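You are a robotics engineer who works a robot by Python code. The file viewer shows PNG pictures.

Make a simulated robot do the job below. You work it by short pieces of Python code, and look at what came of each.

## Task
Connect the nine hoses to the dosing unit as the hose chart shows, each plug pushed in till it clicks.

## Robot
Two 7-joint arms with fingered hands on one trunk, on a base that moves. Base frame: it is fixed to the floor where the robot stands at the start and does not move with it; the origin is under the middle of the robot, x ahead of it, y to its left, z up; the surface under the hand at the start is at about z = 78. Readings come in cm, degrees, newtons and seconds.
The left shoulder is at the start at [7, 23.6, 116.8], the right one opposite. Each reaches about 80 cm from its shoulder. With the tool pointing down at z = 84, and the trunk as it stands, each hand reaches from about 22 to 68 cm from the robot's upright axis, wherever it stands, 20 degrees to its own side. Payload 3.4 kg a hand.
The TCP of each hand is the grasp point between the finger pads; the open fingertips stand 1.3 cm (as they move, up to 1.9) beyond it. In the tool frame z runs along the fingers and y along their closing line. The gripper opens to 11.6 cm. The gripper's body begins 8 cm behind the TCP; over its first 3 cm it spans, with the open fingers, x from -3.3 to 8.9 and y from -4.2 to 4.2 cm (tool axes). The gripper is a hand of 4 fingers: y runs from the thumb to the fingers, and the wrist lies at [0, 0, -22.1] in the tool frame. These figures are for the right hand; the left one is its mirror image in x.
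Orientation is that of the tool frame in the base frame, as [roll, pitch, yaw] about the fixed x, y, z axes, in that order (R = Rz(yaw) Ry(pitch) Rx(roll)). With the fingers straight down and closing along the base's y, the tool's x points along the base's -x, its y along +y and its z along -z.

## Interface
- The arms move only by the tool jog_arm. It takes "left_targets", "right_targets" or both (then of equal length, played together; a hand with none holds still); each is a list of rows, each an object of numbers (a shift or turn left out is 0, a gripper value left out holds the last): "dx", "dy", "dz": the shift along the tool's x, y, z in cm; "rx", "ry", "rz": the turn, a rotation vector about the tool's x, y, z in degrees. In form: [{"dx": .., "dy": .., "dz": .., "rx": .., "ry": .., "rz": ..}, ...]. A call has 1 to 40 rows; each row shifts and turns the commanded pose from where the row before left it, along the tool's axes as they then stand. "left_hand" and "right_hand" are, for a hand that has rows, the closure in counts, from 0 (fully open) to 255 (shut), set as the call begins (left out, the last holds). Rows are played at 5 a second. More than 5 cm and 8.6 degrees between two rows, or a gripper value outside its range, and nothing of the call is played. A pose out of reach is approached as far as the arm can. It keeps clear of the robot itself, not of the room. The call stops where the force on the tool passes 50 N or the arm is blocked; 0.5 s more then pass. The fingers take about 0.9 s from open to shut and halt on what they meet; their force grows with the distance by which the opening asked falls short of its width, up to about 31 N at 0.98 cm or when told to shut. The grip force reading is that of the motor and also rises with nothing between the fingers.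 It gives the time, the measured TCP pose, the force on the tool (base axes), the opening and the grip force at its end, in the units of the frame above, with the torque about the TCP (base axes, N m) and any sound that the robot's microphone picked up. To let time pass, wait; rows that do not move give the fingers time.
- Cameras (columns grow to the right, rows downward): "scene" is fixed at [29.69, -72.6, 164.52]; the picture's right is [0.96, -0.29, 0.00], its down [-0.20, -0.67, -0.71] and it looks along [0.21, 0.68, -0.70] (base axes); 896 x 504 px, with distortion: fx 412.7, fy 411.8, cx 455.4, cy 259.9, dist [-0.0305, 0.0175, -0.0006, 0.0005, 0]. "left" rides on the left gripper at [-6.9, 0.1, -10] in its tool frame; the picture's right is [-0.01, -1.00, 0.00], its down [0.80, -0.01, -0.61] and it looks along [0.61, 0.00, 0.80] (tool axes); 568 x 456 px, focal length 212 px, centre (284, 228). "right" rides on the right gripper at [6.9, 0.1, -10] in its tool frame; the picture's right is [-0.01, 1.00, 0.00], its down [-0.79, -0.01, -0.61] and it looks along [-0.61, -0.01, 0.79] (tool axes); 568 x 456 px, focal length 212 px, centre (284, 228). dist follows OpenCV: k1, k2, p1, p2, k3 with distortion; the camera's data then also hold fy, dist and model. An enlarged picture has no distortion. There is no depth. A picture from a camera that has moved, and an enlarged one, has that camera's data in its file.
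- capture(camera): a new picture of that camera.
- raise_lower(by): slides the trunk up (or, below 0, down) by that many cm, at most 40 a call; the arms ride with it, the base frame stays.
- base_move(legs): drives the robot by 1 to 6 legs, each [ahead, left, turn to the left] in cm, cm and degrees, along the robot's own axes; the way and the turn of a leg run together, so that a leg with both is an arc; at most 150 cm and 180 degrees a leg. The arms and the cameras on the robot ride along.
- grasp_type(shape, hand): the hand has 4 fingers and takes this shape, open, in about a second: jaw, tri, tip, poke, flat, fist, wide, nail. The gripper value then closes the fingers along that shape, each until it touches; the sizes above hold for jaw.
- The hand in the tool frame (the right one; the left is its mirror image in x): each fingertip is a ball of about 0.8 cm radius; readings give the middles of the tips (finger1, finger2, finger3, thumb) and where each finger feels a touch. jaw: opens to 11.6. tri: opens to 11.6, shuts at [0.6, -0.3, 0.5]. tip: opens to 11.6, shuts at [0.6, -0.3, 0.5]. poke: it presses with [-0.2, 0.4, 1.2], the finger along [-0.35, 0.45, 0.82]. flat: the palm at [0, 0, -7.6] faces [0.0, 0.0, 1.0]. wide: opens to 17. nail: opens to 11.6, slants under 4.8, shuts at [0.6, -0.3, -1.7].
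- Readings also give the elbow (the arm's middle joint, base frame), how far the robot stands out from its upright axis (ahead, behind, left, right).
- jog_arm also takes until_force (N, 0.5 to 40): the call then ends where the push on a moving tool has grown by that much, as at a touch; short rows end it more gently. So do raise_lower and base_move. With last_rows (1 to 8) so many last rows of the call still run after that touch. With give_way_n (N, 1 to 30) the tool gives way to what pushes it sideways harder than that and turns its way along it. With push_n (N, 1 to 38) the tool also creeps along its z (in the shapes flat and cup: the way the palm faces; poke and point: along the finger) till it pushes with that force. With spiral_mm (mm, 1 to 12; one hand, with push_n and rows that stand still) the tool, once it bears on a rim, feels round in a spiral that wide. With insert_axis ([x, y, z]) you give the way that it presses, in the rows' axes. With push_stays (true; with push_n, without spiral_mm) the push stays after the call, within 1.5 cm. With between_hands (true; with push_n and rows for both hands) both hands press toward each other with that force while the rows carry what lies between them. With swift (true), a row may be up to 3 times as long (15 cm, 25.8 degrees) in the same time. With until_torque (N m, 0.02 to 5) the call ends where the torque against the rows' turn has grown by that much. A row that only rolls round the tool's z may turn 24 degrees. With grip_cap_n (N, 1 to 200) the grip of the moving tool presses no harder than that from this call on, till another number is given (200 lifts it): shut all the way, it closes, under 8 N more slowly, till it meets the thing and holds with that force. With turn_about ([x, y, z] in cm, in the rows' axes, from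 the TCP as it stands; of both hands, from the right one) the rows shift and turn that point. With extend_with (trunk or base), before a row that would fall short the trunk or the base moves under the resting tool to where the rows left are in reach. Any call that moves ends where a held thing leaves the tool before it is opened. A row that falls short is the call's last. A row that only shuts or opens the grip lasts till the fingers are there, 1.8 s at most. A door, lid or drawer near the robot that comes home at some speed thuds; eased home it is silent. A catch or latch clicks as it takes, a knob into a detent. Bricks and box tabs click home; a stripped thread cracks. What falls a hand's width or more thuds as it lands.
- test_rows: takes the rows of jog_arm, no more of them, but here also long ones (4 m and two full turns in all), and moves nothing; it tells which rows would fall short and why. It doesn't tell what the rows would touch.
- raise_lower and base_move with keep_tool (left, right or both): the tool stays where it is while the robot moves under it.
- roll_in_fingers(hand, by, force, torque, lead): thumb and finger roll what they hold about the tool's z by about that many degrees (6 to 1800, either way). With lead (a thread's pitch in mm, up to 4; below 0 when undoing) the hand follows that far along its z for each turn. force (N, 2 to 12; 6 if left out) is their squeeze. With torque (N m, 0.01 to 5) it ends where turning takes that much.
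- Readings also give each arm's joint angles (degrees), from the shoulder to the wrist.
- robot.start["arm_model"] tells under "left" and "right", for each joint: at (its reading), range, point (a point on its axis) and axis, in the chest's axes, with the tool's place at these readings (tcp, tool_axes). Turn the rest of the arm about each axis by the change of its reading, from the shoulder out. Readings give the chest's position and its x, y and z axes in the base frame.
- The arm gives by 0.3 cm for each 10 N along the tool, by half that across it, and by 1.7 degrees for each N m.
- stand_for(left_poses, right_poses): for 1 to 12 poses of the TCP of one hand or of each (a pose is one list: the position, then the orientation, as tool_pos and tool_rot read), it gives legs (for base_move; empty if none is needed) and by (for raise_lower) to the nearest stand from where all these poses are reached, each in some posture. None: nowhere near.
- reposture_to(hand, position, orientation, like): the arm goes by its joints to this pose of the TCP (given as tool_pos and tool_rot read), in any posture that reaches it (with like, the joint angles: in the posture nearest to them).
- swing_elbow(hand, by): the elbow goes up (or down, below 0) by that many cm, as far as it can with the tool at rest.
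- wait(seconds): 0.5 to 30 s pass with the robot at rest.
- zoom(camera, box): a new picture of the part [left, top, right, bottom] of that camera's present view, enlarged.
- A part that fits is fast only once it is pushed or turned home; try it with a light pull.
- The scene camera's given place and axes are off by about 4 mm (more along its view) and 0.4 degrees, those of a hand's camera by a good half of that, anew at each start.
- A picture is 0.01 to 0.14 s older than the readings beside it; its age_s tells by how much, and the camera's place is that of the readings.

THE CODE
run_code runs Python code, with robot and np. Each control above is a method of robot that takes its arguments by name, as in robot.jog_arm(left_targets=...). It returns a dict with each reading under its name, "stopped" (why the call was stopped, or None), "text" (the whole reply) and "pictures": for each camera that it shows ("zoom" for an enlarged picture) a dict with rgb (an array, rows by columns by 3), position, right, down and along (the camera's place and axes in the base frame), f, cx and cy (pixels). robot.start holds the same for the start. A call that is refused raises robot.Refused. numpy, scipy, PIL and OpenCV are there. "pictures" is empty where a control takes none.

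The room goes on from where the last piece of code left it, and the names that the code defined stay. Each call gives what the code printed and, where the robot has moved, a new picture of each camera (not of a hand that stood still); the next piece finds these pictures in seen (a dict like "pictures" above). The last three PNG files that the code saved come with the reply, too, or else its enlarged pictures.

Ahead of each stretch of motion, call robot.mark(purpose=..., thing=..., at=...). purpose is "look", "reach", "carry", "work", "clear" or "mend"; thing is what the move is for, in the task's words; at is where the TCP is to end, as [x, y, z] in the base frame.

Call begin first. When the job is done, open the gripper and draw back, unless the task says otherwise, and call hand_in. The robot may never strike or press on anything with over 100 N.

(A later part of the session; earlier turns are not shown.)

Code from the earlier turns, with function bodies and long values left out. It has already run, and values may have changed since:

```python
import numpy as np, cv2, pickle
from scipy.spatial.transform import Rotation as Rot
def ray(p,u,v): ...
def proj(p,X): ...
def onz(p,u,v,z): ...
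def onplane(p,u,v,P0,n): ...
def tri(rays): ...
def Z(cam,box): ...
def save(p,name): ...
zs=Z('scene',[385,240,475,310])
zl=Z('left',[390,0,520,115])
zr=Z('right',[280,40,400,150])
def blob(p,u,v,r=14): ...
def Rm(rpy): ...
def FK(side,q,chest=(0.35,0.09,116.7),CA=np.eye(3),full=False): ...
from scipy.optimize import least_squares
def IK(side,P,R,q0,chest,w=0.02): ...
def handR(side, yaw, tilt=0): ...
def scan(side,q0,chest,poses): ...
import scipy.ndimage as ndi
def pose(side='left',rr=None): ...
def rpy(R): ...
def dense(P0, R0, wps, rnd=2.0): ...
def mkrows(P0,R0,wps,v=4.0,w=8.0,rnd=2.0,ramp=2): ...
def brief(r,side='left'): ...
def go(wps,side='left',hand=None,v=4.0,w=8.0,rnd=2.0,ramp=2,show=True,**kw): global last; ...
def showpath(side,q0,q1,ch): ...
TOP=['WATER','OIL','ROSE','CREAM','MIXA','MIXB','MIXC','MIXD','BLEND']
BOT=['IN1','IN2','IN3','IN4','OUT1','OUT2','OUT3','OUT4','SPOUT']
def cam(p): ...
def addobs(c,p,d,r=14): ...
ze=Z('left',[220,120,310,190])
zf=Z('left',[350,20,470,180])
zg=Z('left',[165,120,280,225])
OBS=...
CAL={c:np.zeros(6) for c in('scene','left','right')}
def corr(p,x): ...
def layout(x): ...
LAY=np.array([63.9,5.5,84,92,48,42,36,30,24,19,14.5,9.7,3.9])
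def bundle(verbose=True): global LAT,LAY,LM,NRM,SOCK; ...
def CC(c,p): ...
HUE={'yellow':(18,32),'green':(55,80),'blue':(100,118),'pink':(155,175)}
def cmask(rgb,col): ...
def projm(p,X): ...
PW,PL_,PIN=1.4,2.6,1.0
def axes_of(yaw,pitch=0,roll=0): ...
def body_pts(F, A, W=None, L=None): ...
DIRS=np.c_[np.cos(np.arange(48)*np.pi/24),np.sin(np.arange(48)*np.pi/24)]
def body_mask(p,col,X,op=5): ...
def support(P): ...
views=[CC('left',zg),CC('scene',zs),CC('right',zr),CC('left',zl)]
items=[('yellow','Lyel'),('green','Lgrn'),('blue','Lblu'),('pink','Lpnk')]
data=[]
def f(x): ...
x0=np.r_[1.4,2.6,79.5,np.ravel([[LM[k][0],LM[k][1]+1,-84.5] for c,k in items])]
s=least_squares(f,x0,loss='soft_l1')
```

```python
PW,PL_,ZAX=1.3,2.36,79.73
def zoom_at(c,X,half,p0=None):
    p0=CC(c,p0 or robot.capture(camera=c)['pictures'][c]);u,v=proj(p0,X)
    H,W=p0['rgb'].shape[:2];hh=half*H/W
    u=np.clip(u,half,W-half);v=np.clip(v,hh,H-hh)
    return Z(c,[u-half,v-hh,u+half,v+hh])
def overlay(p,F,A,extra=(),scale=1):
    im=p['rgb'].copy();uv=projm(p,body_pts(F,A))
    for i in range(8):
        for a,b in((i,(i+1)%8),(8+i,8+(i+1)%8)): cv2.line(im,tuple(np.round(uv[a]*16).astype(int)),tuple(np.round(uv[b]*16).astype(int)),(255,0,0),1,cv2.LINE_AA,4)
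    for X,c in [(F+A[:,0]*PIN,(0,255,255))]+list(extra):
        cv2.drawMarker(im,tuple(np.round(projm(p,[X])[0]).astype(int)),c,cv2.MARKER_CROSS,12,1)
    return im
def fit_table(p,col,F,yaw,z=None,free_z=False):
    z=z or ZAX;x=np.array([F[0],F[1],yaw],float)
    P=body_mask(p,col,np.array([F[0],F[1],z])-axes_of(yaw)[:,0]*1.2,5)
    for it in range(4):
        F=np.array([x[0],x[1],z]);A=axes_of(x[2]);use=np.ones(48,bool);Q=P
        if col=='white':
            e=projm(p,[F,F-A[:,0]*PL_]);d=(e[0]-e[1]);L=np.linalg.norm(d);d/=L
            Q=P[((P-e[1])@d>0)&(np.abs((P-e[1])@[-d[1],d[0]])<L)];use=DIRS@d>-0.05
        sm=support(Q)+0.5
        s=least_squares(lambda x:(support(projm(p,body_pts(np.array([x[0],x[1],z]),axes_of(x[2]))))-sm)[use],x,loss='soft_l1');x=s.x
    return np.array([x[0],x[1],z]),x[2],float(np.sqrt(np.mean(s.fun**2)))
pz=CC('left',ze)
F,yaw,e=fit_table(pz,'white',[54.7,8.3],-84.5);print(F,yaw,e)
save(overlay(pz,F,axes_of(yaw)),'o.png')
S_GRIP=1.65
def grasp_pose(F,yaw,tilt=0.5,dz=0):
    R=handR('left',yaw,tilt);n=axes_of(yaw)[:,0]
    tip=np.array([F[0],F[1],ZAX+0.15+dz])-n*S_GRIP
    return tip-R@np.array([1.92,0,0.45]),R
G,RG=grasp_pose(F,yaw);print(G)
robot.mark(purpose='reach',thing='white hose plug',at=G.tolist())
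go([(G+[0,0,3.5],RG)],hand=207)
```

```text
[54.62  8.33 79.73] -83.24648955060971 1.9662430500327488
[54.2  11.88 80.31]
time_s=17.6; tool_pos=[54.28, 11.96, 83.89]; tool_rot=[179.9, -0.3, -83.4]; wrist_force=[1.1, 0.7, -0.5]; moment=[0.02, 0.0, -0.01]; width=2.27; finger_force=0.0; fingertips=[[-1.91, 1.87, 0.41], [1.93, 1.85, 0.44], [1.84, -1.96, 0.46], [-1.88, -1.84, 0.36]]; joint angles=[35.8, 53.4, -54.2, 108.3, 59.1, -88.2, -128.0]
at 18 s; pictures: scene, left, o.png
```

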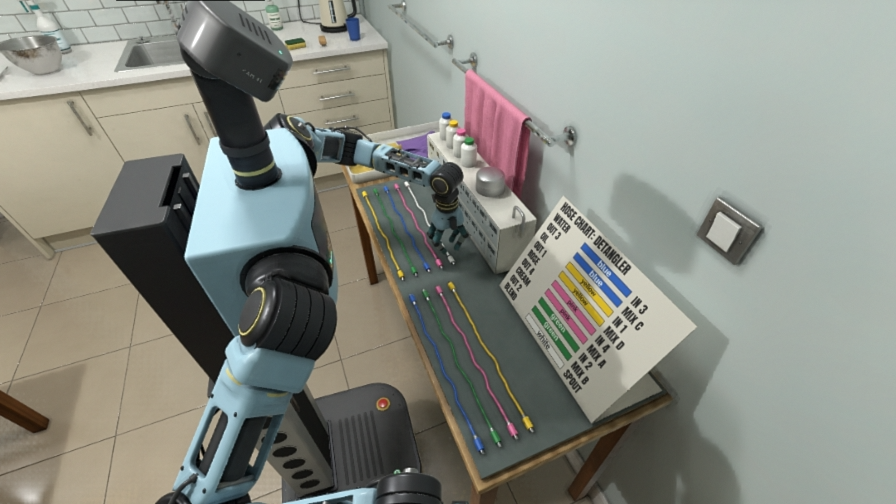

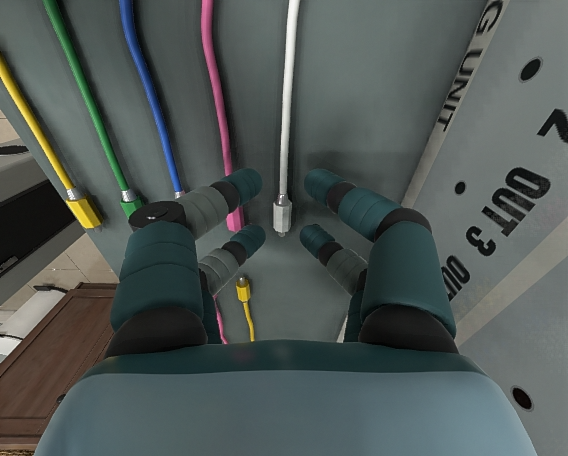

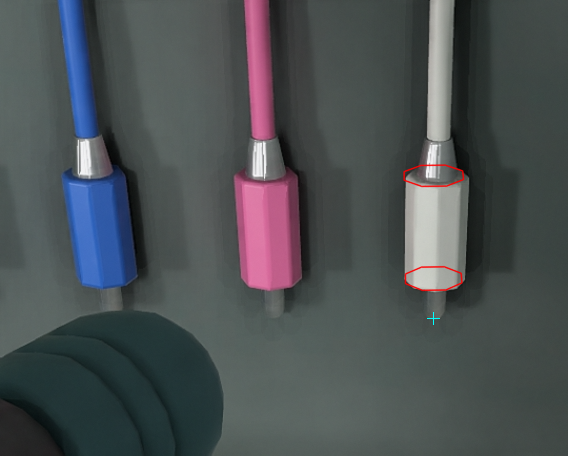

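```python
zh=Z('left',[235,175,330,251]); zi=Z('left',[50,170,145,246]); zj=Z('left',[420,40,568,220]); 
zk=Z('left',[473,360,568,436])
save(overlay(CC('left',zh),F,axes_of(yaw)),'o.png');save(zi,'a.png');save(zj,'b.png')
for z_,ks in((zj,['OUT2','OUT3']),(zk,['MIXC'])):
    for k in ks:
        uv=proj(CC('left',z_),SOCK[k]);b=blob(z_,*uv,r=60 if z_ is zk else 36);print(k,uv,b)
```

```text
OUT2 [465.13  73.46] (array([472.56,  75.06]), array([  52,   57, 1733], dtype=int32))
OUT3 [289.27 372.64] (array([294.44, 374.63]), array([ 27,  32, 660], dtype=int32))
numpy/_core/fromnumeric.py:3860: RuntimeWarning: Mean of empty slice.
  return _methods._mean(a, axis=axis, dtype=dtype,
numpy/_core/_methods.py:144: RuntimeWarning: invalid value encountered in scalar divide
  ret = ret.dtype.type(ret / rcount)
Traceback (most recent call last):
  File "code25", line 7, in <module>
    uv=proj(CC('left',z_),SOCK[k]);b=blob(z_,*uv,r=60 if z_ is zk else 36);print(k,uv,b)
                                     ~~~~^^^^^^^^^^^^^^^^^^^^^^^^^^^^^^^^^
  File "code6", line 6, in blob
    bg=np.median(w); mn=g[v-3:v+4,u-3:u+4].min()
                        ~~~~~~~~~~~~~~~~~~~~~~^^
ValueError: zero-size array to reduction operation minimum which has no identity
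at 18 s; pictures: o.png, a.png, b.png
```

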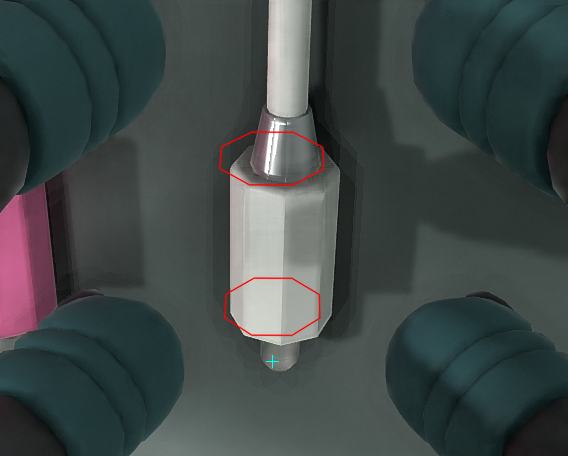

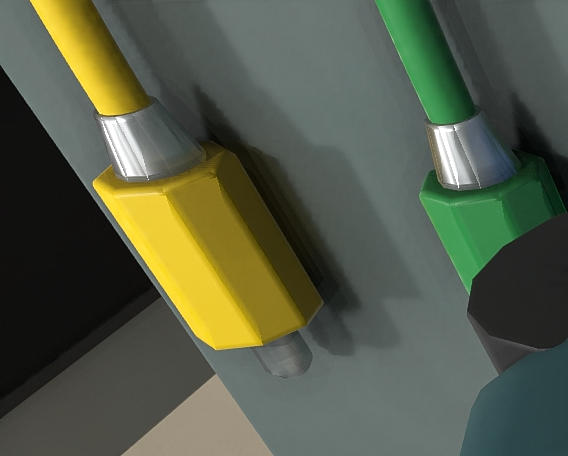

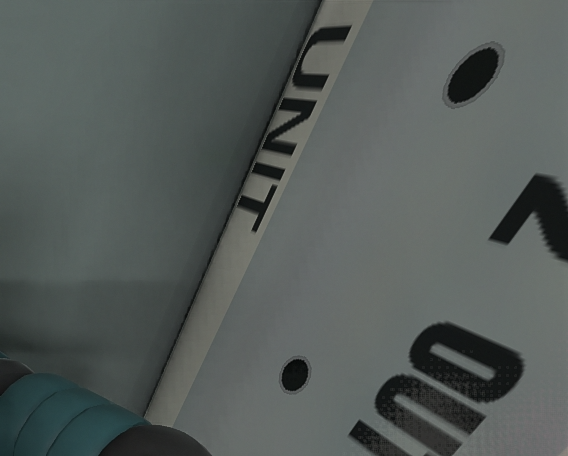

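```python
pl=CC('left',seen['left'])
print({k:np.round(proj(pl,SOCK[k])) for k in('MIXB','MIXC','MIXD','OUT2','OUT3')})
OBS+=[('left',cam(zj),'OUT2',np.array([472.56,75.06])),('left',cam(zj),'OUT3',np.array([294.44,374.63]))]
b=blob(zk,292,228,r=120);print(b)
OBS.append(('left',cam(zk),'MIXC',b[0]))
OBS+=[('left',cam(zh),'wTop',np.array([283,345.])),('left',cam(ze),'wTop',np.array([434.5,290.])),('left',cam(zi),'yTop',np.array([215,350.])),('left',cam(zg),'yTop',np.array([104,192.]))]
bundle()
```

```text
{'MIXB': array([1250.,   86.]), 'MIXC': array([666., 335.]), 'MIXD': array([519., 397.]), 'OUT2': array([527.,  69.]), 'OUT3': array([458., 187.])}
(array([292.88, 230.6 ]), array([ 117,  133, 9479], dtype=int32))
{'scene': array([-0.59, -3.18,  1.27, -0.91,  0.56,  0.25]), 'left': array([ 3.77, -2.98, -1.96, -5.15, -5.79, -3.69]), 'right': array([ 2.07,  0.33,  0.35, -0.02, -0.14, -0.57])}
LAY [65.22  5.91 83.4  91.2  51.5  45.62 39.29 33.98 27.26 22.51 16.99 11.99  6.05] 
sd [0.1  0.12 0.17 0.16 0.11 0.1  0.08 0.08 0.08 0.07 0.08 0.08 0.09] sd left [0.09 0.11 0.13 0.08 0.1  0.11]
{'Lblu': array([47.15,  8.73, 79.67]), 'Lgrn': array([43.27,  7.98, 80.55]), 'Lpnk': array([50.78,  8.48, 80.58]), 'Lwht': array([54.54,  8.88, 80.45]), 'Lyel': array([39.36,  7.56, 80.76]), 'Rblu': array([40.3 ,  2.62, 79.27]), 'Rgrn': array([44.  ,  3.1 , 79.05]), 'Rpnk': array([47.67,  3.56, 78.94]), 'wTop': array([55.45,  9.41, 80.62]), 'yTop': array([40.27,  8.95, 84.14])}
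rms 8.745177077481905 [('right', 'SPOUT', array([1.7, 1.2])), ('right', 'IN4', array([ 3.1, -0.6])), ('right', 'IN3', array([-7.5,  0.1])), ('right', 'CREAM', array([ 4.3, -0.2])), ('right', 'ROSE', array([-7.8,  0.5])), ('scene', 'ROSE', array([3.9, 5.5])), ('scene', 'MIXA', array([-2.4, -3.5])), ('scene', 'MIXB', array([-4.3, -6.3])), ('scene', 'IN3', array([3.5, 5.5])), ('scene', 'OUT1', array([-2.5, -3.5])), ('scene', 'BLEND', array([1.8, 1.7])), ('scene', 'MIXD', array([1.8, 1.8])), ('scene', 'OUT2', array([-3.5, -5.4])), ('left', 'IN3', array([10.7, -1.5])), ('left', 'IN4', array([ 15.2, -14.4])), ('left', 'CREAM', array([-9.2, 13.8])), ('left', 'OUT1', array([ 9.1, -9. ])), ('left', 'OUT2', array([  9.4, -11.1])), ('left', 'MIXA', array([-10.9,   9. ])), ('left', 'MIXB', array([-8.9,  3. ])), ('left', 'MIXC', array([-15.1,   8.3])), ('scene', 'Lyel', array([-0.4, -3.3])), ('left', 'Lyel', array([5.1, 5.4])), ('right', 'Lyel', array([-0.5, -2.7])), ('scene', 'Lgrn', array([-0.7, -2.4])), ('left', 'Lgrn', array([5.4, 3.5])), ('right', 'Lgrn', array([-0.3, -2.4])), ('right', 'Rblu', array([ 2. , -0.8])), ('right', 'Rgrn', array([ 2.7, -1.5])), ('scene', 'Rpnk', array([-2.3,  1.6])), ('left', 'Rpnk', array([ 1.4, -2.6])), ('right', 'Rpnk', array([ 3.2, -2.6])), ('left', 'OUT2', array([ 15.6, -24.8])), ('left', 'OUT3', array([ 7.1, -0.6])), ('left', 'OUT4', array([ 5.9, -0.9])), ('left', 'MIXB', array([-14.2,  -1.1])), ('left', 'MIXC', array([-22.6,  21.8])), ('left', 'Lyel', array([ 6.2, -4.8])), ('left', 'Lgrn', array([ 4.4, -5.1])), ('right', 'Lpnk', array([-1.8, -1.4])), ('left', 'OUT2', array([-17.6,   0.6])), ('left', 'OUT3', array([-65.9,  41.1])), ('left', 'MIXC', array([21.6, -9.3])), ('left', 'wTop', array([-8.8, -3.9])), ('left', 'wTop', array([14.3,  5.3])),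 ('left', 'yTop', array([-1.6, -2.6])), ('left', 'yTop', array([4. , 5.9]))]
at 18 s; pictures: none, as the robot has not moved
```

```python
OBS=[(c,p,'MIXD',uv) if (k=='MIXC' and abs(uv[0]-292.88)<0.1) else (c,p,k,uv) for c,p,k,uv in OBS]
CAL={c:np.zeros(6) for c in CAL}
bundle()
```

```text
{'scene': array([-0.02, -0.26,  0.45, -0.13,  0.55,  0.28]), 'left': array([ 0.08,  0.11,  0.04, -0.05,  0.24,  0.15]), 'right': array([-0.14,  0.07,  0.06, -0.2 ,  0.07, -0.26])}
LAY [64.76  5.43 83.54 91.26 49.98 43.98 37.98 31.98 24.98 19.98 14.98  9.99  3.98] 
sd [0.11 0.12 0.17 0.16 0.11 0.1  0.09 0.08 0.08 0.08 0.08 0.08 0.09] sd left [0.1  0.11 0.13 0.09 0.1  0.12]
{'Lblu': array([47.21,  6.69, 79.81]), 'Lgrn': array([43.43,  6.31, 79.79]), 'Lpnk': array([50.98,  7.04, 79.83]), 'Lwht': array([54.77,  7.36, 79.85]), 'Lyel': array([39.48,  5.97, 79.75]), 'Rblu': array([40.18,  0.37, 79.73]), 'Rgrn': array([43.97,  0.74, 79.62]), 'Rpnk': array([47.79,  1.12, 79.62]), 'wTop': array([54.67,  8.35, 80.56]), 'yTop': array([39.27,  6.76, 80.42])}
rms 0.19086784171089358 []
at 18 s; pictures: none, as the robot has not moved
```

```python
def body_pts(F,A,W=None,L=None):
    W=W or PW;L=L or PL_;rr=W/2;a=np.arange(8)*np.pi/4
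    ring=np.c_[np.zeros(8),rr*np.cos(a),rr*np.sin(a)]
    return np.r_[ring,ring-[L,0,0]]@A.T+F
views=[CC('left',zg),CC('scene',zs),CC('right',zr),CC('left',zl)]
data=[]
for j,(col,k) in enumerate(items):
    for i,p in enumerate(views):
        if k=='Lpnk' and i==3: continue
        data.append((j,p,support(body_mask(p,col,LM[k]+[-0.2,2.2,0],3))+0.5))
p=CC('left',zi);data.append((0,p,support(body_mask(p,'yellow',LM['Lyel']+[-0.2,2.2,0],5))+0.5))
def f(x):
    res=[]
    for j,p,s in data:
        F=np.array([x[3+3*j],x[4+3*j],x[2]]);res.append(support(projm(p,body_pts(F,axes_of(x[5+3*j]),x[0],x[1])))-s-x[-1])
    return np.concatenate(res)
s=least_squares(f,np.r_[x0,0],loss='soft_l1');print(s.x,np.sqrt(np.mean(s.fun**2)))
PW,PL_,ZAX=s.x[:3]
save(overlay(p,np.array([s.x[3],s.x[4],ZAX]),axes_of(s.x[5])),'a.png')
F=np.array([LM['wTop'][0],LM['wTop'][1],ZAX]);yaw=-84.5
save(overlay(CC('left',zh),F,axes_of(yaw)),'o.png')
```

```text
[  1.38   2.32  79.75  39.43   6.81 -84.61  43.28   7.24 -85.66  47.1    7.6  -85.07  50.86   7.97 -85.27   0.36] 1.7289708783299105
at 18 s; pictures: a.png, o.png
```

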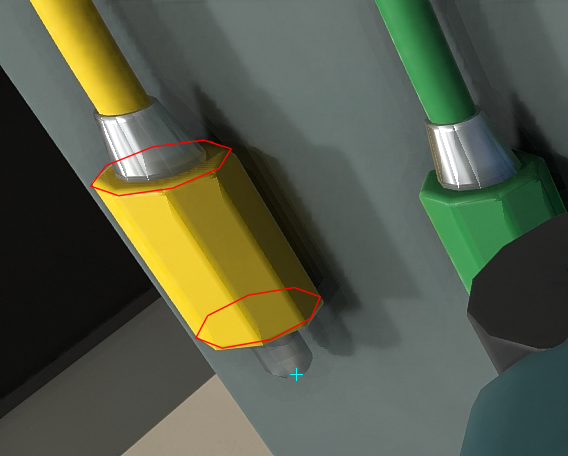

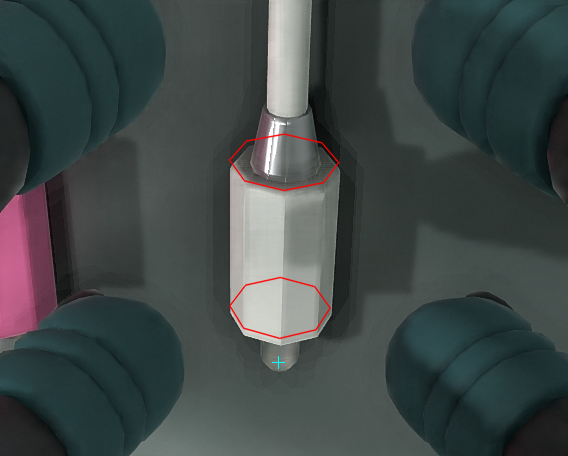

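```python
PW,PL_,ZAX=1.39,2.36,79.78
F=np.array([54.67,8.30,ZAX]);yaw=-84.6
G,RG=grasp_pose(F,yaw,tilt=0.8,dz=-0.05);print(G)
def relrows(pts_,R1=None,side='left'):
    p,R=pose(side);rows=[]
    for i,q in enumerate(pts_):
        Rn=R1 if (R1 is not None) else R
        d=R.T@(np.array(q)-p);rv=np.degrees(Rot.from_matrix(R.T@Rn).as_rotvec())
        rows.append(dict(zip(('dx','dy','dz','rx','ry','rz'),[round(float(x),4) for x in np.r_[d,rv]])));p,R=np.array(q),Rn
    return rows
hs=[3.0,2.4,1.8,1.3,0.9,0.6,0.4,0.25,0.15,0.05,-0.05,-0.15,-0.25,-0.35,-0.45]
last=robot.jog_arm(left_targets=relrows([G+[0,0,h] for h in hs],RG),until_force=2.5);brief(last)
print(last['text'])
zh2=Z('left',[235,195,330,271])
save(overlay(CC('left',zh2),F,axes_of(yaw)),'o.png')
```

```text
[54.33 11.86 80.3 ]
time_s=20.2; stopped=stopped in row 10 (left hand): the force on the tool changed by as much as was asked; the commanded pose now lies on the row's line, as far along as the tool got; tool_pos=[54.21, 12.03, 80.67]; tool_rot=[-179.9, -1.0, -84.4]; wrist_force=[0.2, 0.8, 1.1]; moment=[0.04, 0.05, -0.02]; width=2.31; finger_force=0.0; fingertips=[[-1.91, 1.87, 0.41], [1.93, 1.85, 0.44], [1.84, -1.96, 0.46], [-1.88, -1.84, 0.36]]; joint angles=[33.6, 52.1, -56.0, 104.7, 56.6, -83.5, -130.2]
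  * left_touch [[-2.29, 1.99, 1.38], None, None, None]
  * stopped in row 10 (left hand) the force on the tool changed by as much as was asked; the commanded pose now lies on the row's line, as far along as the tool got
time_s: 20.2
left_tool_pos: [54.21, 12.03, 80.67]
left_tool_rot: [-179.9, -1.0, -84.4]
left_wrist_force: [0.2, 0.8, 1.1]
left_moment: [0.04, 0.05, -0.02]
left_width: 2.31
left_finger_force: 0.0
left_shape: tip
left_fingertips: [[-1.91, 1.87, 0.41], [1.93, 1.85, 0.44], [1.84, -1.96, 0.46], [-1.88, -1.84, 0.36]]
left_touch: [[-2.29, 1.99, 1.38], -, -, -]
left_joint angles: [33.6, 52.1, -56.0, 104.7, 56.6, -83.5, -130.2]
left_elbow: [31.07, 31.61, 107.37]
right_tool_pos: [32.15, -62.03, 96.83]
right_tool_rot: [180.0, 10.0, 160.0]
right_wrist_force: [0.6, -0.6, -0.4]
right_moment: [-0.02, 0.01, -0.01]
right_width: 11.56
right_finger_force: 0.1
right_shape: jaw
right_fingertips: [[1.91, 6.63, 0.53], [-1.93, 6.64, 0.48], [-1.88, -6.64, 0.49], [1.9, -6.6, 0.54]]
right_joint angles: [-45.7, 26.9, 70.0, 136.3, -117.2, 109.0, 93.0]
right_elbow: [3.33, -50.5, 105.28]
left joints allow a turn about the tool's z of: [40.0, -350.0]
trunk travel left (down, up): [-72.7, 21.3]
robot x, y, heading: [11.94, -11.9, -0.0]
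stands out: [48.0, 26.3, 51.2, 58.1]
chest position: [12.17, -12.08, 121.98]
chest axes: [[1.0, -0.0018, -0.001], [0.0018, 1.0, 0.0004], [0.001, -0.0004, 1.0]]
stopped in row 10 (left hand): the force on the tool changed by as much as was asked; the commanded pose now lies on the row's line, as far along as the tool got
at 20 s; pictures: scene, left, o.png
```

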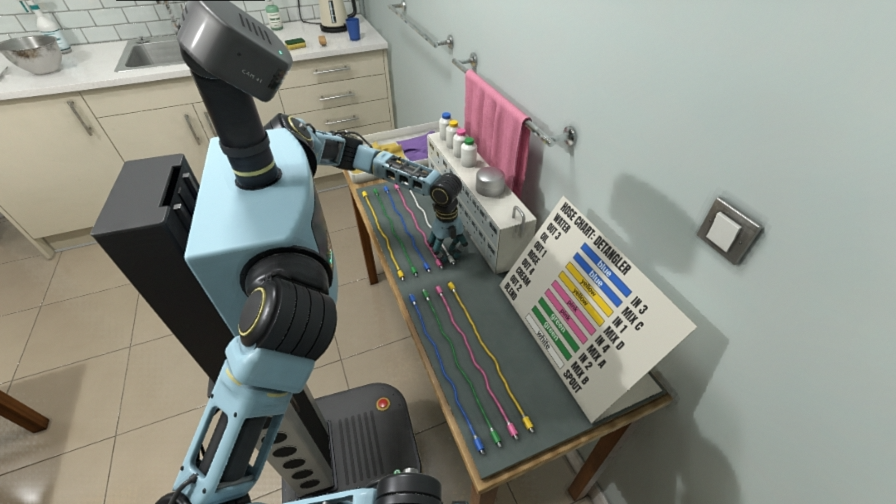

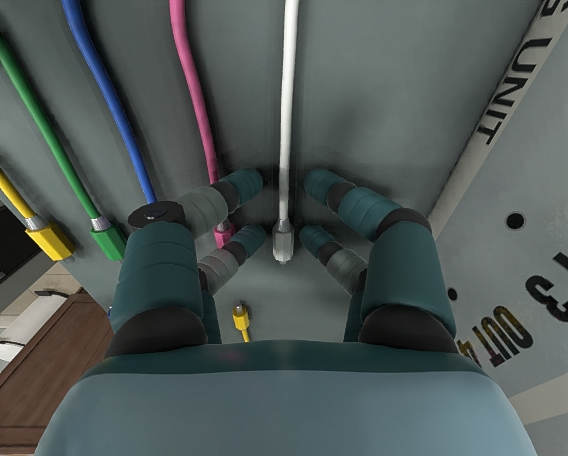

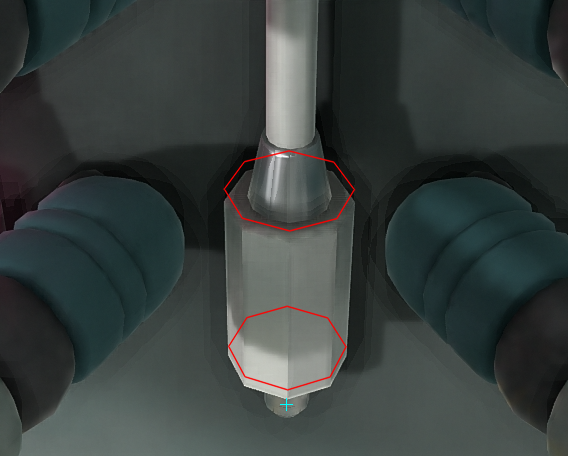

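```python
def brief(r,side='left'):
    keys=['time_s','stopped']+[side+'_'+k for k in('tool_pos','tool_rot','wrist_force','mean force','moment','width','finger_force','fingertips','touch','joint angles')]
    known=set(robot.start.keys())|{'left_mean force','right_mean force','left_touch'}
    print('; '.join(f"{k.replace(side+'_','')}={r[k]}" for k in keys if k in r and r[k] is not None))
    for k in r:
        if k not in known and 'joints allow' not in k and not k.startswith('stopped'): print('  *',k,r[k])
RG=handR('left',-84.6,0)
last=robot.jog_arm(left_targets=relrows([np.array([54.3,11.85,80.58])],RG));brief(last)
last=robot.jog_arm(left_targets=[{'dz':0}],left_hand=255);brief(last)
zh3=Z('left',[235,195,330,271])
```

```text
time_s=20.9; tool_pos=[54.29, 11.86, 80.61]; tool_rot=[-179.9, 0.3, -84.7]; wrist_force=[-0.1, 1.3, 3.8]; moment=[0.06, 0.09, 0.0]; width=2.27; finger_force=0.1; fingertips=[[-1.93, 2.02, 0.52], [1.93, 1.85, 0.44], [1.84, -1.96, 0.46], [-1.88, -1.84, 0.36]]; touch=[[-1.72, 2.05, 1.45], None, None, None]; joint angles=[34.4, 51.0, -56.7, 104.2, 55.6, -84.8, -129.8]
time_s=22.8; tool_pos=[54.3, 11.76, 80.7]; tool_rot=[-179.7, 0.2, -84.6]; wrist_force=[-0.5, 0.1, 4.9]; mean force=[-1.18, 0.24, 4.63]; moment=[-0.13, -0.02, 0.0]; width=0.0; finger_force=24.7; fingertips=[[-1.89, 0.67, 0.48], [1.9, 1.04, 0.38], [1.89, -1.01, 0.42], [-1.96, -0.74, 0.45]]; touch=[None, [1.9, 0.63, 0.65], [1.88, -0.61, 0.54], None]; joint angles=[34.4, 51.0, -56.7, 104.5, 55.5, -84.8, -129.6]
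at 23 s; pictures: scene, left, 056_zoom.png
```

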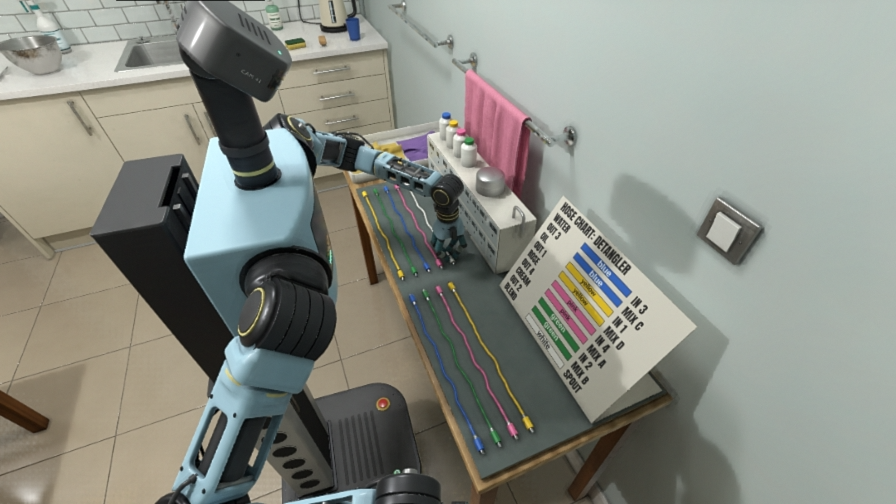

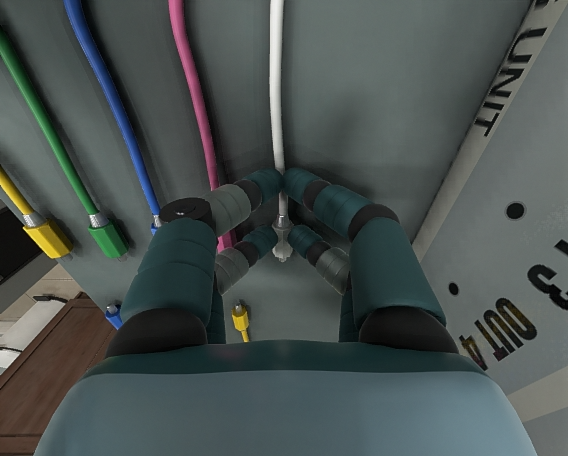

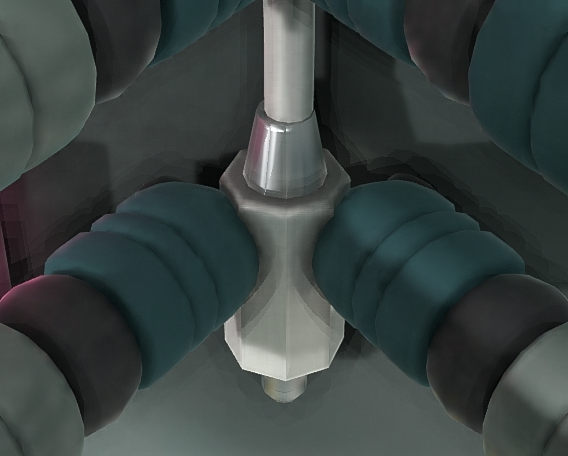

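```python
YAWU=LAY[1]
def pre_pose(name,gap=2.0,tilt=1.5,Ft=np.array([3.6,0,0.7])):
    R=handR('left',YAWU,tilt)
    return SOCK[name]-NRM*(gap+PIN)-R@Ft,R
Pp,Rp=pre_pose('SPOUT');P0,R0=pose();print(Pp)
robot.mark(purpose='carry',thing='white hose plug to SPOUT',at=Pp.tolist())
go([(P0+[0,0,2.5],R0),(Pp-NRM*2+[0,0.5,0.5],Rp),(Pp,Rp)],v=3,rnd=1.5)
zh4=Z('left',[235,195,330,271])
zsc=zoom_at('scene',SOCK['SPOUT']-NRM*4,60)
```

```text
[57.8   3.33 84.15]
time_s=26.5; tool_pos=[57.72, 3.41, 84.06]; tool_rot=[179.9, -1.5, 5.1]; wrist_force=[-0.5, 0.3, 0.1]; moment=[0.0, -0.05, 0.0]; width=0.0; finger_force=29.7; fingertips=[[-1.93, 0.66, 0.67], [1.91, 0.34, 0.12], [1.91, -0.36, 0.12], [-1.85, -0.64, 0.57]]; joint angles=[33.8, 30.4, -46.9, 99.0, 43.7, -99.6, -39.5]
at 27 s; pictures: scene, left, 059_zoom.png, 061_zoom.png
```

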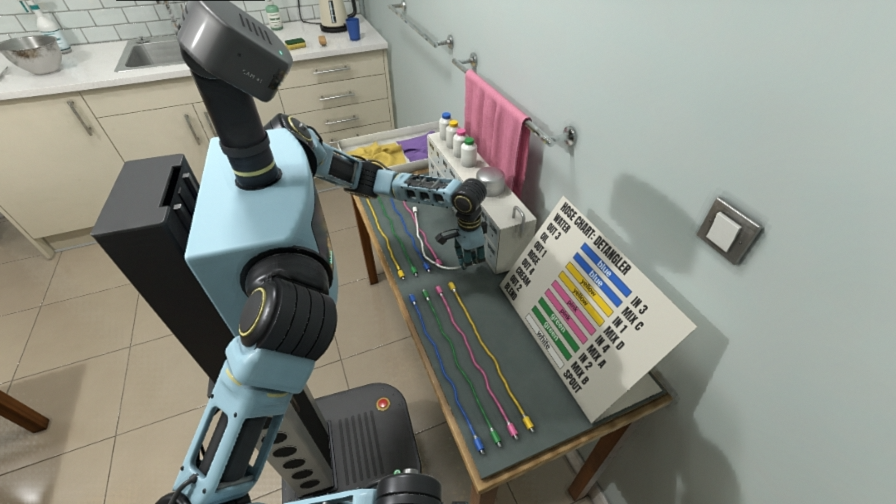

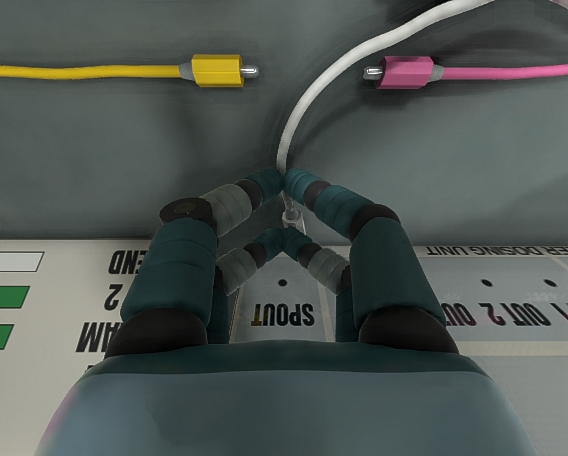

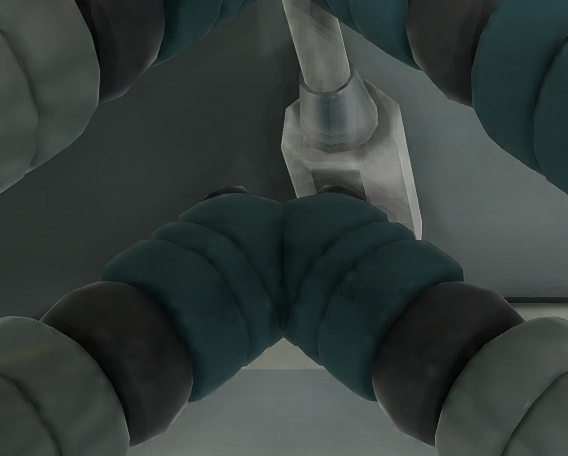

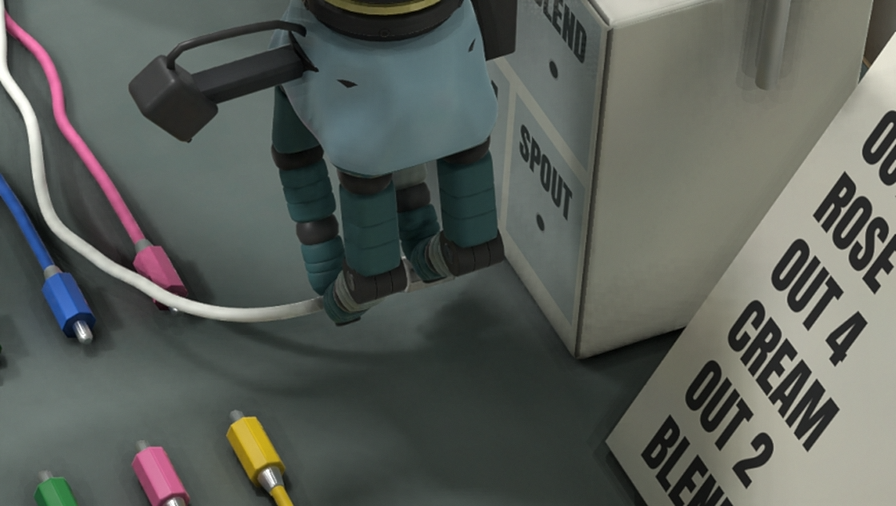

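```python
P0,R0=pose();Rl=handR('left',5,0)
T=P0-NRM*1.5;T[2]=81.6
robot.mark(purpose='mend',thing='white hose plug',at=T.tolist())
last=robot.jog_arm(left_targets=relrows([P0+(T-P0)*t for t in(0.2,0.5,0.75,0.9,1.0)],Rl),until_force=3);brief(last)
last=robot.jog_arm(left_targets=[{'dz':0}],left_hand=185);brief(last)
P0,R0=pose()
go([(P0+[0,0,2.5],R0)])
last=robot.grasp_type(shape='nail',hand='left');brief(last)
```

```text
time_s=28.5; tool_pos=[56.48, 3.22, 81.52]; tool_rot=[179.9, 0.3, 5.0]; wrist_force=[0.5, 0.4, 1.6]; moment=[0.02, -0.09, -0.03]; width=0.0; finger_force=20.1; fingertips=[[-1.84, 0.76, 0.6], [1.85, 0.48, 0.2], [1.91, -0.38, 0.14], [-1.85, -0.64, 0.57]]; joint angles=[31.4, 30.3, -48.1, 98.0, 43.1, -97.4, -39.5]
time_s=29.7; tool_pos=[56.44, 3.24, 81.47]; tool_rot=[179.9, 0.4, 5.1]; wrist_force=[-0.5, -0.2, -1.2]; mean force=[0.57, -0.01, 0.54]; moment=[-0.01, -0.03, -0.01]; width=3.19; finger_force=0.1; fingertips=[[-1.93, 2.39, 0.32], [1.83, 2.4, 0.54], [1.9, -2.54, 0.52], [-1.81, -2.34, 0.49]]; joint angles=[31.3, 30.3, -48.1, 97.9, 43.1, -97.4, -39.4]
time_s=30.6; tool_pos=[56.38, 3.28, 84.01]; tool_rot=[179.9, 0.3, 5.1]; wrist_force=[-0.5, 0.5, -0.3]; moment=[-0.01, 0.02, 0.0]; width=3.13; finger_force=0.0; fingertips=[[-1.93, 2.39, 0.32], [1.83, 2.4, 0.54], [1.89, -2.42, 0.55], [-1.81, -2.34, 0.49]]; joint angles=[32.8, 30.8, -46.8, 100.8, 44.8, -101.1, -38.4]
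time_s=31.5; tool_pos=[56.37, 3.26, 84.0]; tool_rot=[179.9, 0.4, 5.1]; wrist_force=[-0.9, 0.0, -1.4]; moment=[0.01, 0.0, 0.01]; width=11.52; finger_force=0.0; fingertips=[[-1.92, 6.38, 0.47], [1.88, 6.53, 0.53], [1.87, -6.57, 0.41], [-1.79, -6.5, 0.51]]; joint angles=[32.8, 30.8, -46.8, 100.7, 44.8, -101.1, -38.4]
at 32 s; pictures: scene, left
```

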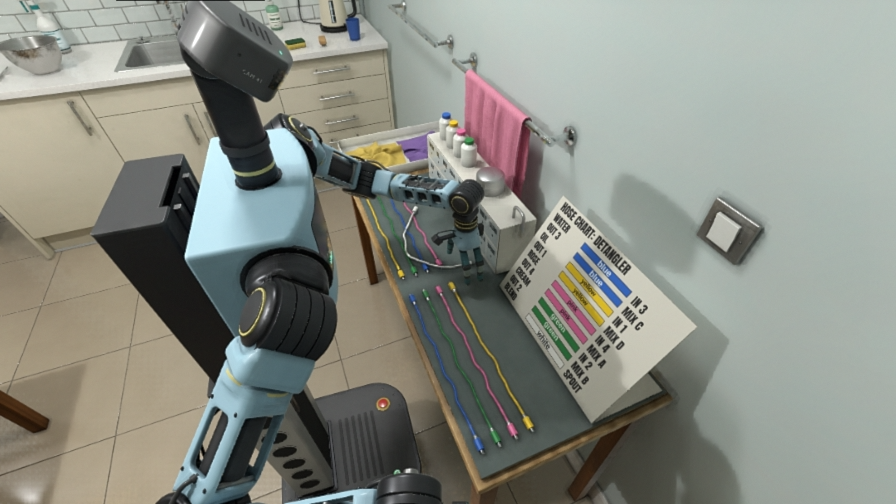

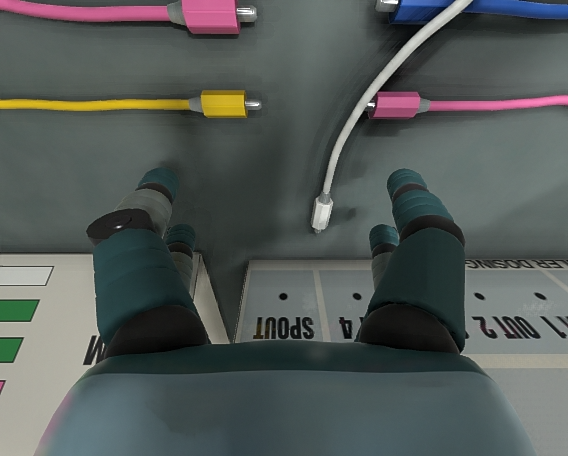

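```python
pl=CC('left',seen['left'])
def sock_obs(names,c='left',add=True):
    p0=robot.capture(camera=c)['pictures'][c]
    for k in names:
        z_=zoom_at(c,SOCK[k],47,p0);q=CC(c,z_);uv=proj(q,SOCK[k]);b,s_=blob(z_,*uv,r=50)
        print(k,uv,b,s_,'on face',onplane(q,*b,SOCK[k],NRM)-SOCK[k])
        if add: OBS.append((c,cam(z_),k,b))
sock_obs(['SPOUT','OUT4','OUT2','OUT1'])
zw=Z('left',[275,165,370,241]);zsc=Z('scene',[380,190,500,300])
F0=onz(pl,320,228,ZAX);print(F0)
F,yaw,e=fit_table(CC('left',zw),'white',F0,-5);print(F,yaw,e)
save(overlay(CC('left',zw),F,axes_of(yaw)),'o.png');save(zsc,'a.png')
```

```text
SPOUT [281.36 228.08] [285.69 237.17] [  51   44 1595] on face [-0.01  0.06  0.14]
OUT4 [283.67 227.61] [290.53 236.81] [  52   44 1582] on face [-0.01  0.05  0.15]
OUT2 [285.55 226.84] [298.63 235.51] [  60   43 1582] on face [-0.01  0.08  0.14]
OUT1 [383.62 229.48] [400.61 238.03] [  68   43 1590] on face [-0.01  0.1   0.14]
[60.08  6.72 79.78]
[59.71  6.59 79.78] 0.30508011142068053 4.954478259059711
at 32 s; pictures: o.png, a.png
```

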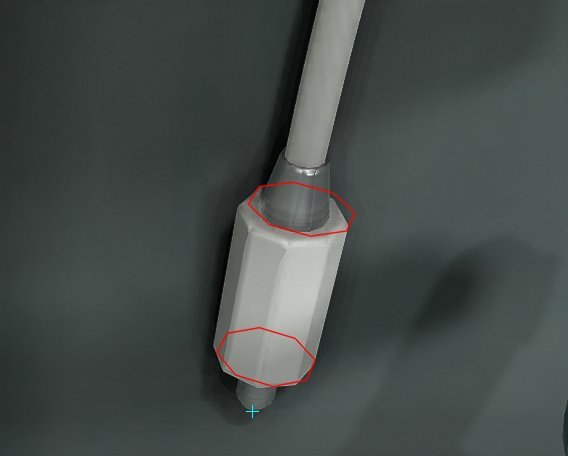

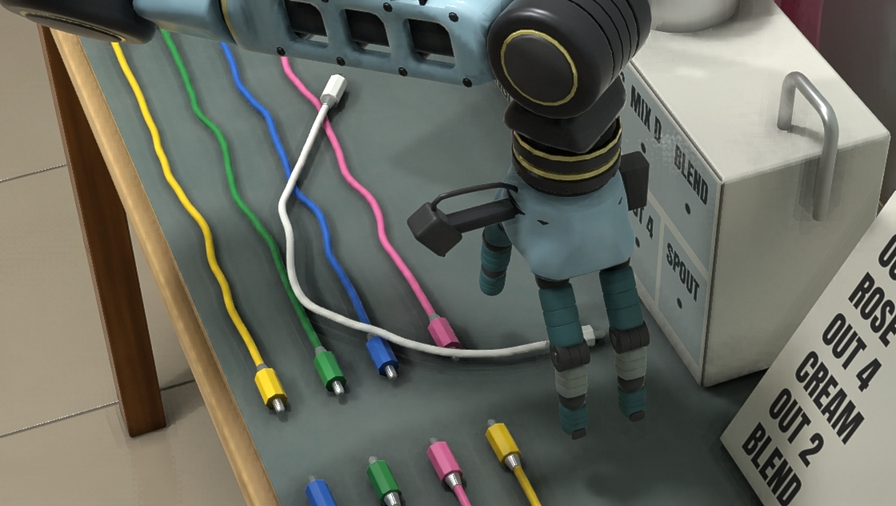

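```python
bundle()
from scipy.spatial import ConvexHull
def edge_fit(p,mk,x0,col,prior=None,its=(16,10,6,4),excl=None):
    # mk(x)->(F,A); fits the outline of the body to the picture's edges
    lab=cv2.GaussianBlur(cv2.cvtColor(p['rgb'],cv2.COLOR_RGB2LAB).astype(np.float32),(0,0),1.0)
    x=np.array(x0,float)
    for rad in its:
        F,A=mk(x);uv=projm(p,body_pts(F,A));hv=ConvexHull(uv).vertices;cen=uv.mean(0);M=[]
        for a,b in zip(hv,np.roll(hv,-1)):
            e=uv[b]-uv[a];L=np.linalg.norm(e)
            if L<6: continue
            nn=np.array([e[1],-e[0]])/L
            if nn@(uv[a]-cen)<0: nn=-nn
            for t in np.linspace(0.12,0.88,max(int(L/7),2)):
                q=uv[a]+t*e
                if excl is not None and excl(q): continue
                ss=np.arange(-rad-2,rad+2.1,0.5);pp=q+ss[:,None]*nn
                pr=np.stack([ndi.map_coordinates(lab[...,c],[pp[:,1],pp[:,0]],order=1,mode='nearest') for c in range(3)],1)
                val=pr[:,0] if col=='white' else np.hypot(pr[:,1]-128,pr[:,2]-128)+0.3*pr[:,0]
                g=val[:-4]-val[4:];i=np.argmax(g)
                if g[i]>5: M.append((a,b,t,nn,q+ss[i+2]*nn))
        ia=np.array([m[0] for m in M]);ib=np.array([m[1] for m in M]);tt=np.array([m[2] for m in M])[:,None];N=np.array([m[3] for m in M]);Q=np.array([m[4] for m in M])
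        def f(y):
            u=projm(p,body_pts(*mk(y)));r_=((u[ia]*(1-tt)+u[ib]*tt-Q)*N).sum(1)
            return r_ if prior is None else np.r_[r_,(y-np.array(x0))/np.array(prior)]
        s=least_squares(f,x,loss='cauchy',f_scale=max(rad/4,1.0));x=s.x
    return x,float(np.median(np.abs(s.fun[:len(M)]))),len(M)
ZAX=79.88
def fit_table2(p,col,F,yaw,z=None,pitch=0):
    z=z or ZAX
    x,e,n=edge_fit(p,lambda x:(np.array([x[0],x[1],z]),axes_of(x[2],pitch)),[F[0],F[1],yaw],col)
    return np.array([x[0],x[1],z]),x[2],(e,n)
p=CC('left',zw)
F,yaw,e=fit_table2(p,'white',F,-3);print(F,yaw,e)
save(overlay(p,F,axes_of(yaw)),'o.png')
for z_ in (ze,zh,zh2):
    print(fit_table2(CC('left',z_),'white',[54.67,8.3],-84.5))
```

```text
{'scene': array([-0.01, -0.26,  0.57, -0.1 ,  0.53,  0.24]), 'left': array([ 0.07,  0.11,  0.02, -0.03,  0.23,  0.18]), 'right': array([-0.13,  0.07,  0.06, -0.21,  0.11, -0.27])}
LAY [64.74  5.46 83.64 91.32 49.96 43.97 37.97 31.98 24.99 19.99 15.   10.    4.  ] 
sd [0.05 0.11 0.16 0.15 0.09 0.08 0.06 0.05 0.05 0.05 0.04 0.04 0.04] sd left [0.05 0.1  0.12 0.08 0.1  0.09]
{'Lblu': array([47.21,  6.72, 79.88]), 'Lgrn': array([43.43,  6.34, 79.85]), 'Lpnk': array([50.97,  7.07, 79.89]), 'Lwht': array([54.75,  7.39, 79.92]), 'Lyel': array([39.49,  6.  , 79.8 ]), 'Rblu': array([40.19,  0.4 , 79.79]), 'Rgrn': array([43.98,  0.78, 79.68]), 'Rpnk': array([47.79,  1.15, 79.69]), 'wTop': array([54.66,  8.38, 80.65]), 'yTop': array([39.29,  6.81, 80.5 ])}
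rms 0.19933252958389464 []
[59.69  6.5  79.88] 1.885993739593304 (1.2831244779129016, 69)
(array([54.6 ,  8.39, 79.88]), np.float64(-84.74590674711615), (0.1492636516088457, 45))
(array([54.68,  8.32, 79.88]), np.float64(-84.55923025098626), (0.01897056425301369, 68))
(array([54.66,  8.24, 79.88]), np.float64(-84.65354961055425), (0.4938578276987122, 78))
at 32 s; pictures: o.png
```

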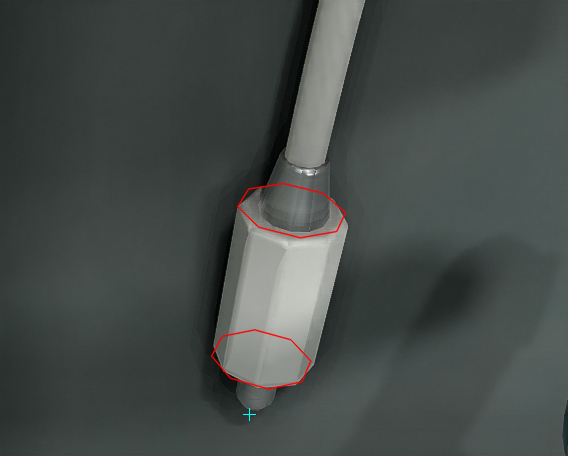

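```python
ZAX=79.92
def mk_t(x):
    A=axes_of(x[2],x[3],x[4]);z=ZAX+max(np.sin(np.radians(x[3]))*PL_,0)+x[5]
    return np.array([x[0],x[1],z]),A
def fit_table3(p,col,F,yaw,prior=(1,1,20,3,20,0.1)):
    x,e,n=edge_fit(p,mk_t,[F[0],F[1],yaw,0,0,0],col,prior=prior)
    return x,e,n
x,e,n=fit_table3(p,'white',F,yaw);print(x,e,n)
save(overlay(p,*mk_t(x)),'o.png')
F,A=mk_t(x);yaw=x[2]
R=handR('left',yaw,0);n_=axes_of(yaw)[:,0]
Gxy=F-n_*(1.45+1.9)
robot.mark(purpose='mend',thing='white hose plug',at=[Gxy[0],Gxy[1],79.5])
go([(np.array([Gxy[0],Gxy[1],82.6]),R)],hand=200)
```

```text
[59.53  6.48  3.44 -7.25 13.18  0.08] 0.10940567709822847 69
time_s=32.8; tool_pos=[56.11, 6.22, 82.55]; tool_rot=[180.0, 0.1, 3.6]; wrist_force=[-0.5, 0.0, 0.1]; moment=[-0.07, -0.01, -0.01]; width=4.28; finger_force=3.0; fingertips=[[-1.93, 2.69, -1.5], [1.95, 2.74, -1.47], [1.86, -2.68, -1.5], [-1.74, -2.69, -1.5]]; joint angles=[30.3, 35.4, -45.6, 101.2, 45.9, -97.5, -42.8]
at 33 s; pictures: scene, left, o.png
```

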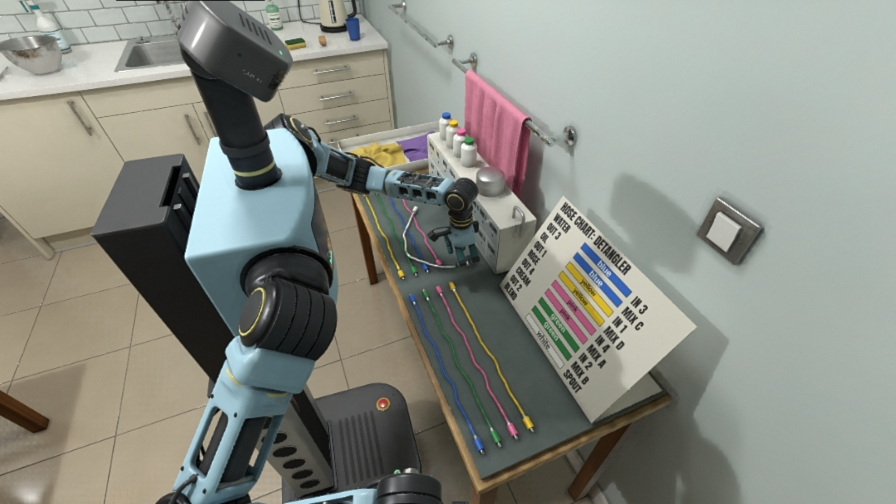

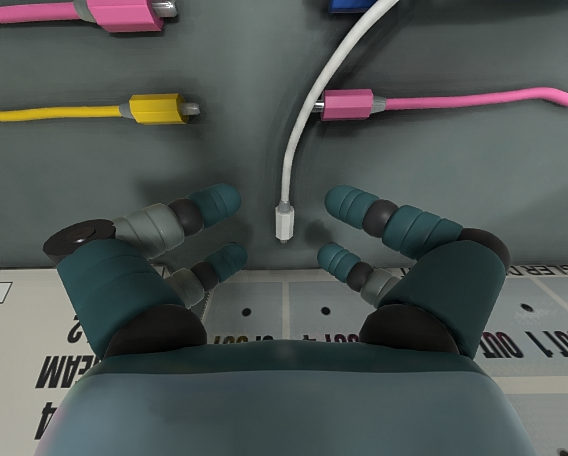

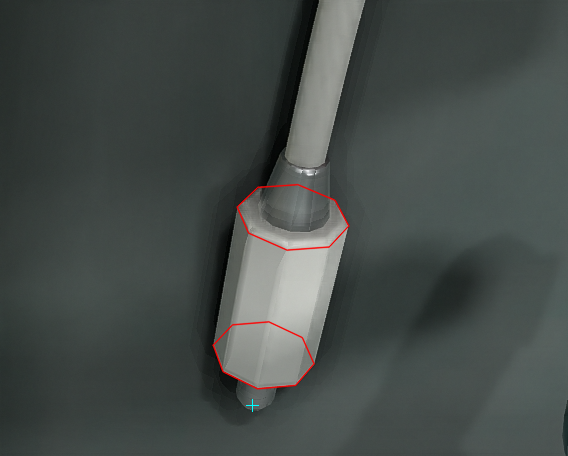

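```python
c=robot.capture(camera='left');print(c['text'])
zsc=Z('scene',[425,215,505,285]);zn=Z('left',[190,160,380,312])
```

```text
taken
at 33 s; pictures: 078_zoom.png, 079_zoom.png
```

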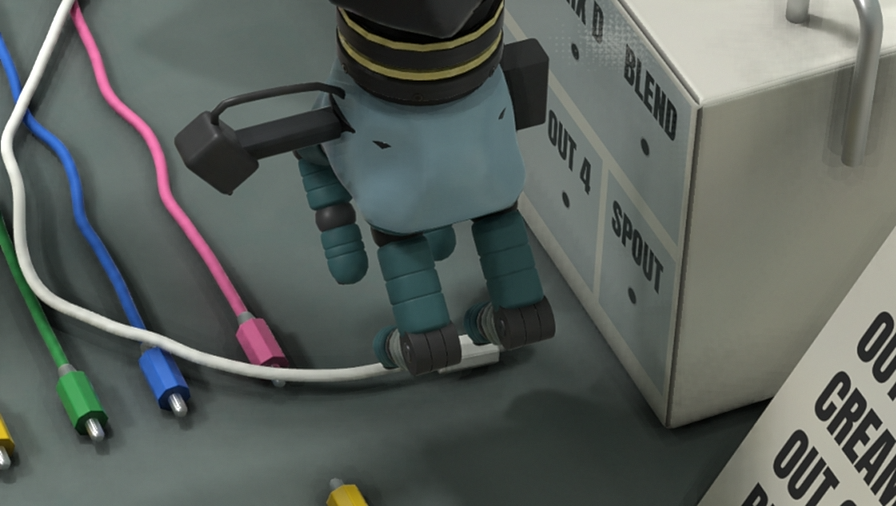

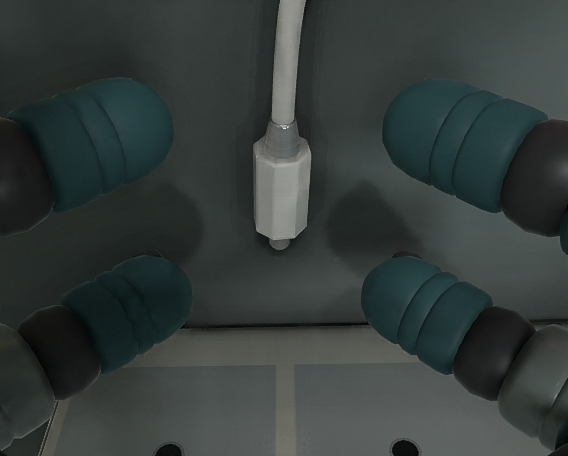

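```python
zw=zoom_at('left',F-A[:,0]*1.2,47);p=CC('left',zw)
x,e,n=edge_fit(p,mk_t,x,'white',prior=(1,1,20,5,20,0.1));print(x,e,n)
F,A=mk_t(x);yaw=x[2];R=handR('left',yaw,0);n_=axes_of(yaw)[:,0]
G=F-n_*(1.45+1.9);G[2]=78.6
hs=[3.4,2.8,2.2,1.7,1.25,0.9,0.65,0.45,0.3,0.18,0.06,-0.06,-0.18,-0.3,-0.42,-0.54]
last=robot.jog_arm(left_targets=relrows([G+[0,0,h] for h in hs],R),until_force=2.5);brief(last);print(G)
zh2=Z('left',[235,215,330,291])
save(overlay(CC('left',zh2),F,A),'o.png')
```

```text
[59.56  6.53  2.89 -6.7  13.21 -0.04] 0.01894936858796056 71
time_s=37.0; stopped=stopped in row 16 (left hand): the force on the tool changed by as much as was asked; the commanded pose now lies on the row's line, as far along as the tool got; tool_pos=[56.24, 6.2, 78.34]; tool_rot=[179.8, -0.1, 3.0]; wrist_force=[0.0, 0.7, 1.7]; moment=[-0.01, 0.03, -0.01]; width=2.56; finger_force=0.1; fingertips=[[-1.92, 2.01, -1.83], [1.93, 1.97, -1.83], [1.86, -2.0, -1.8], [-1.83, -2.12, -1.76]]; touch=[[-2.07, 1.9, -0.77], None, None, [-1.69, -1.85, -0.78]]; joint angles=[28.2, 34.3, -47.7, 95.7, 43.1, -90.9, -45.2]
[56.21  6.37 78.6 ]
at 37 s; pictures: scene, left, o.png
```

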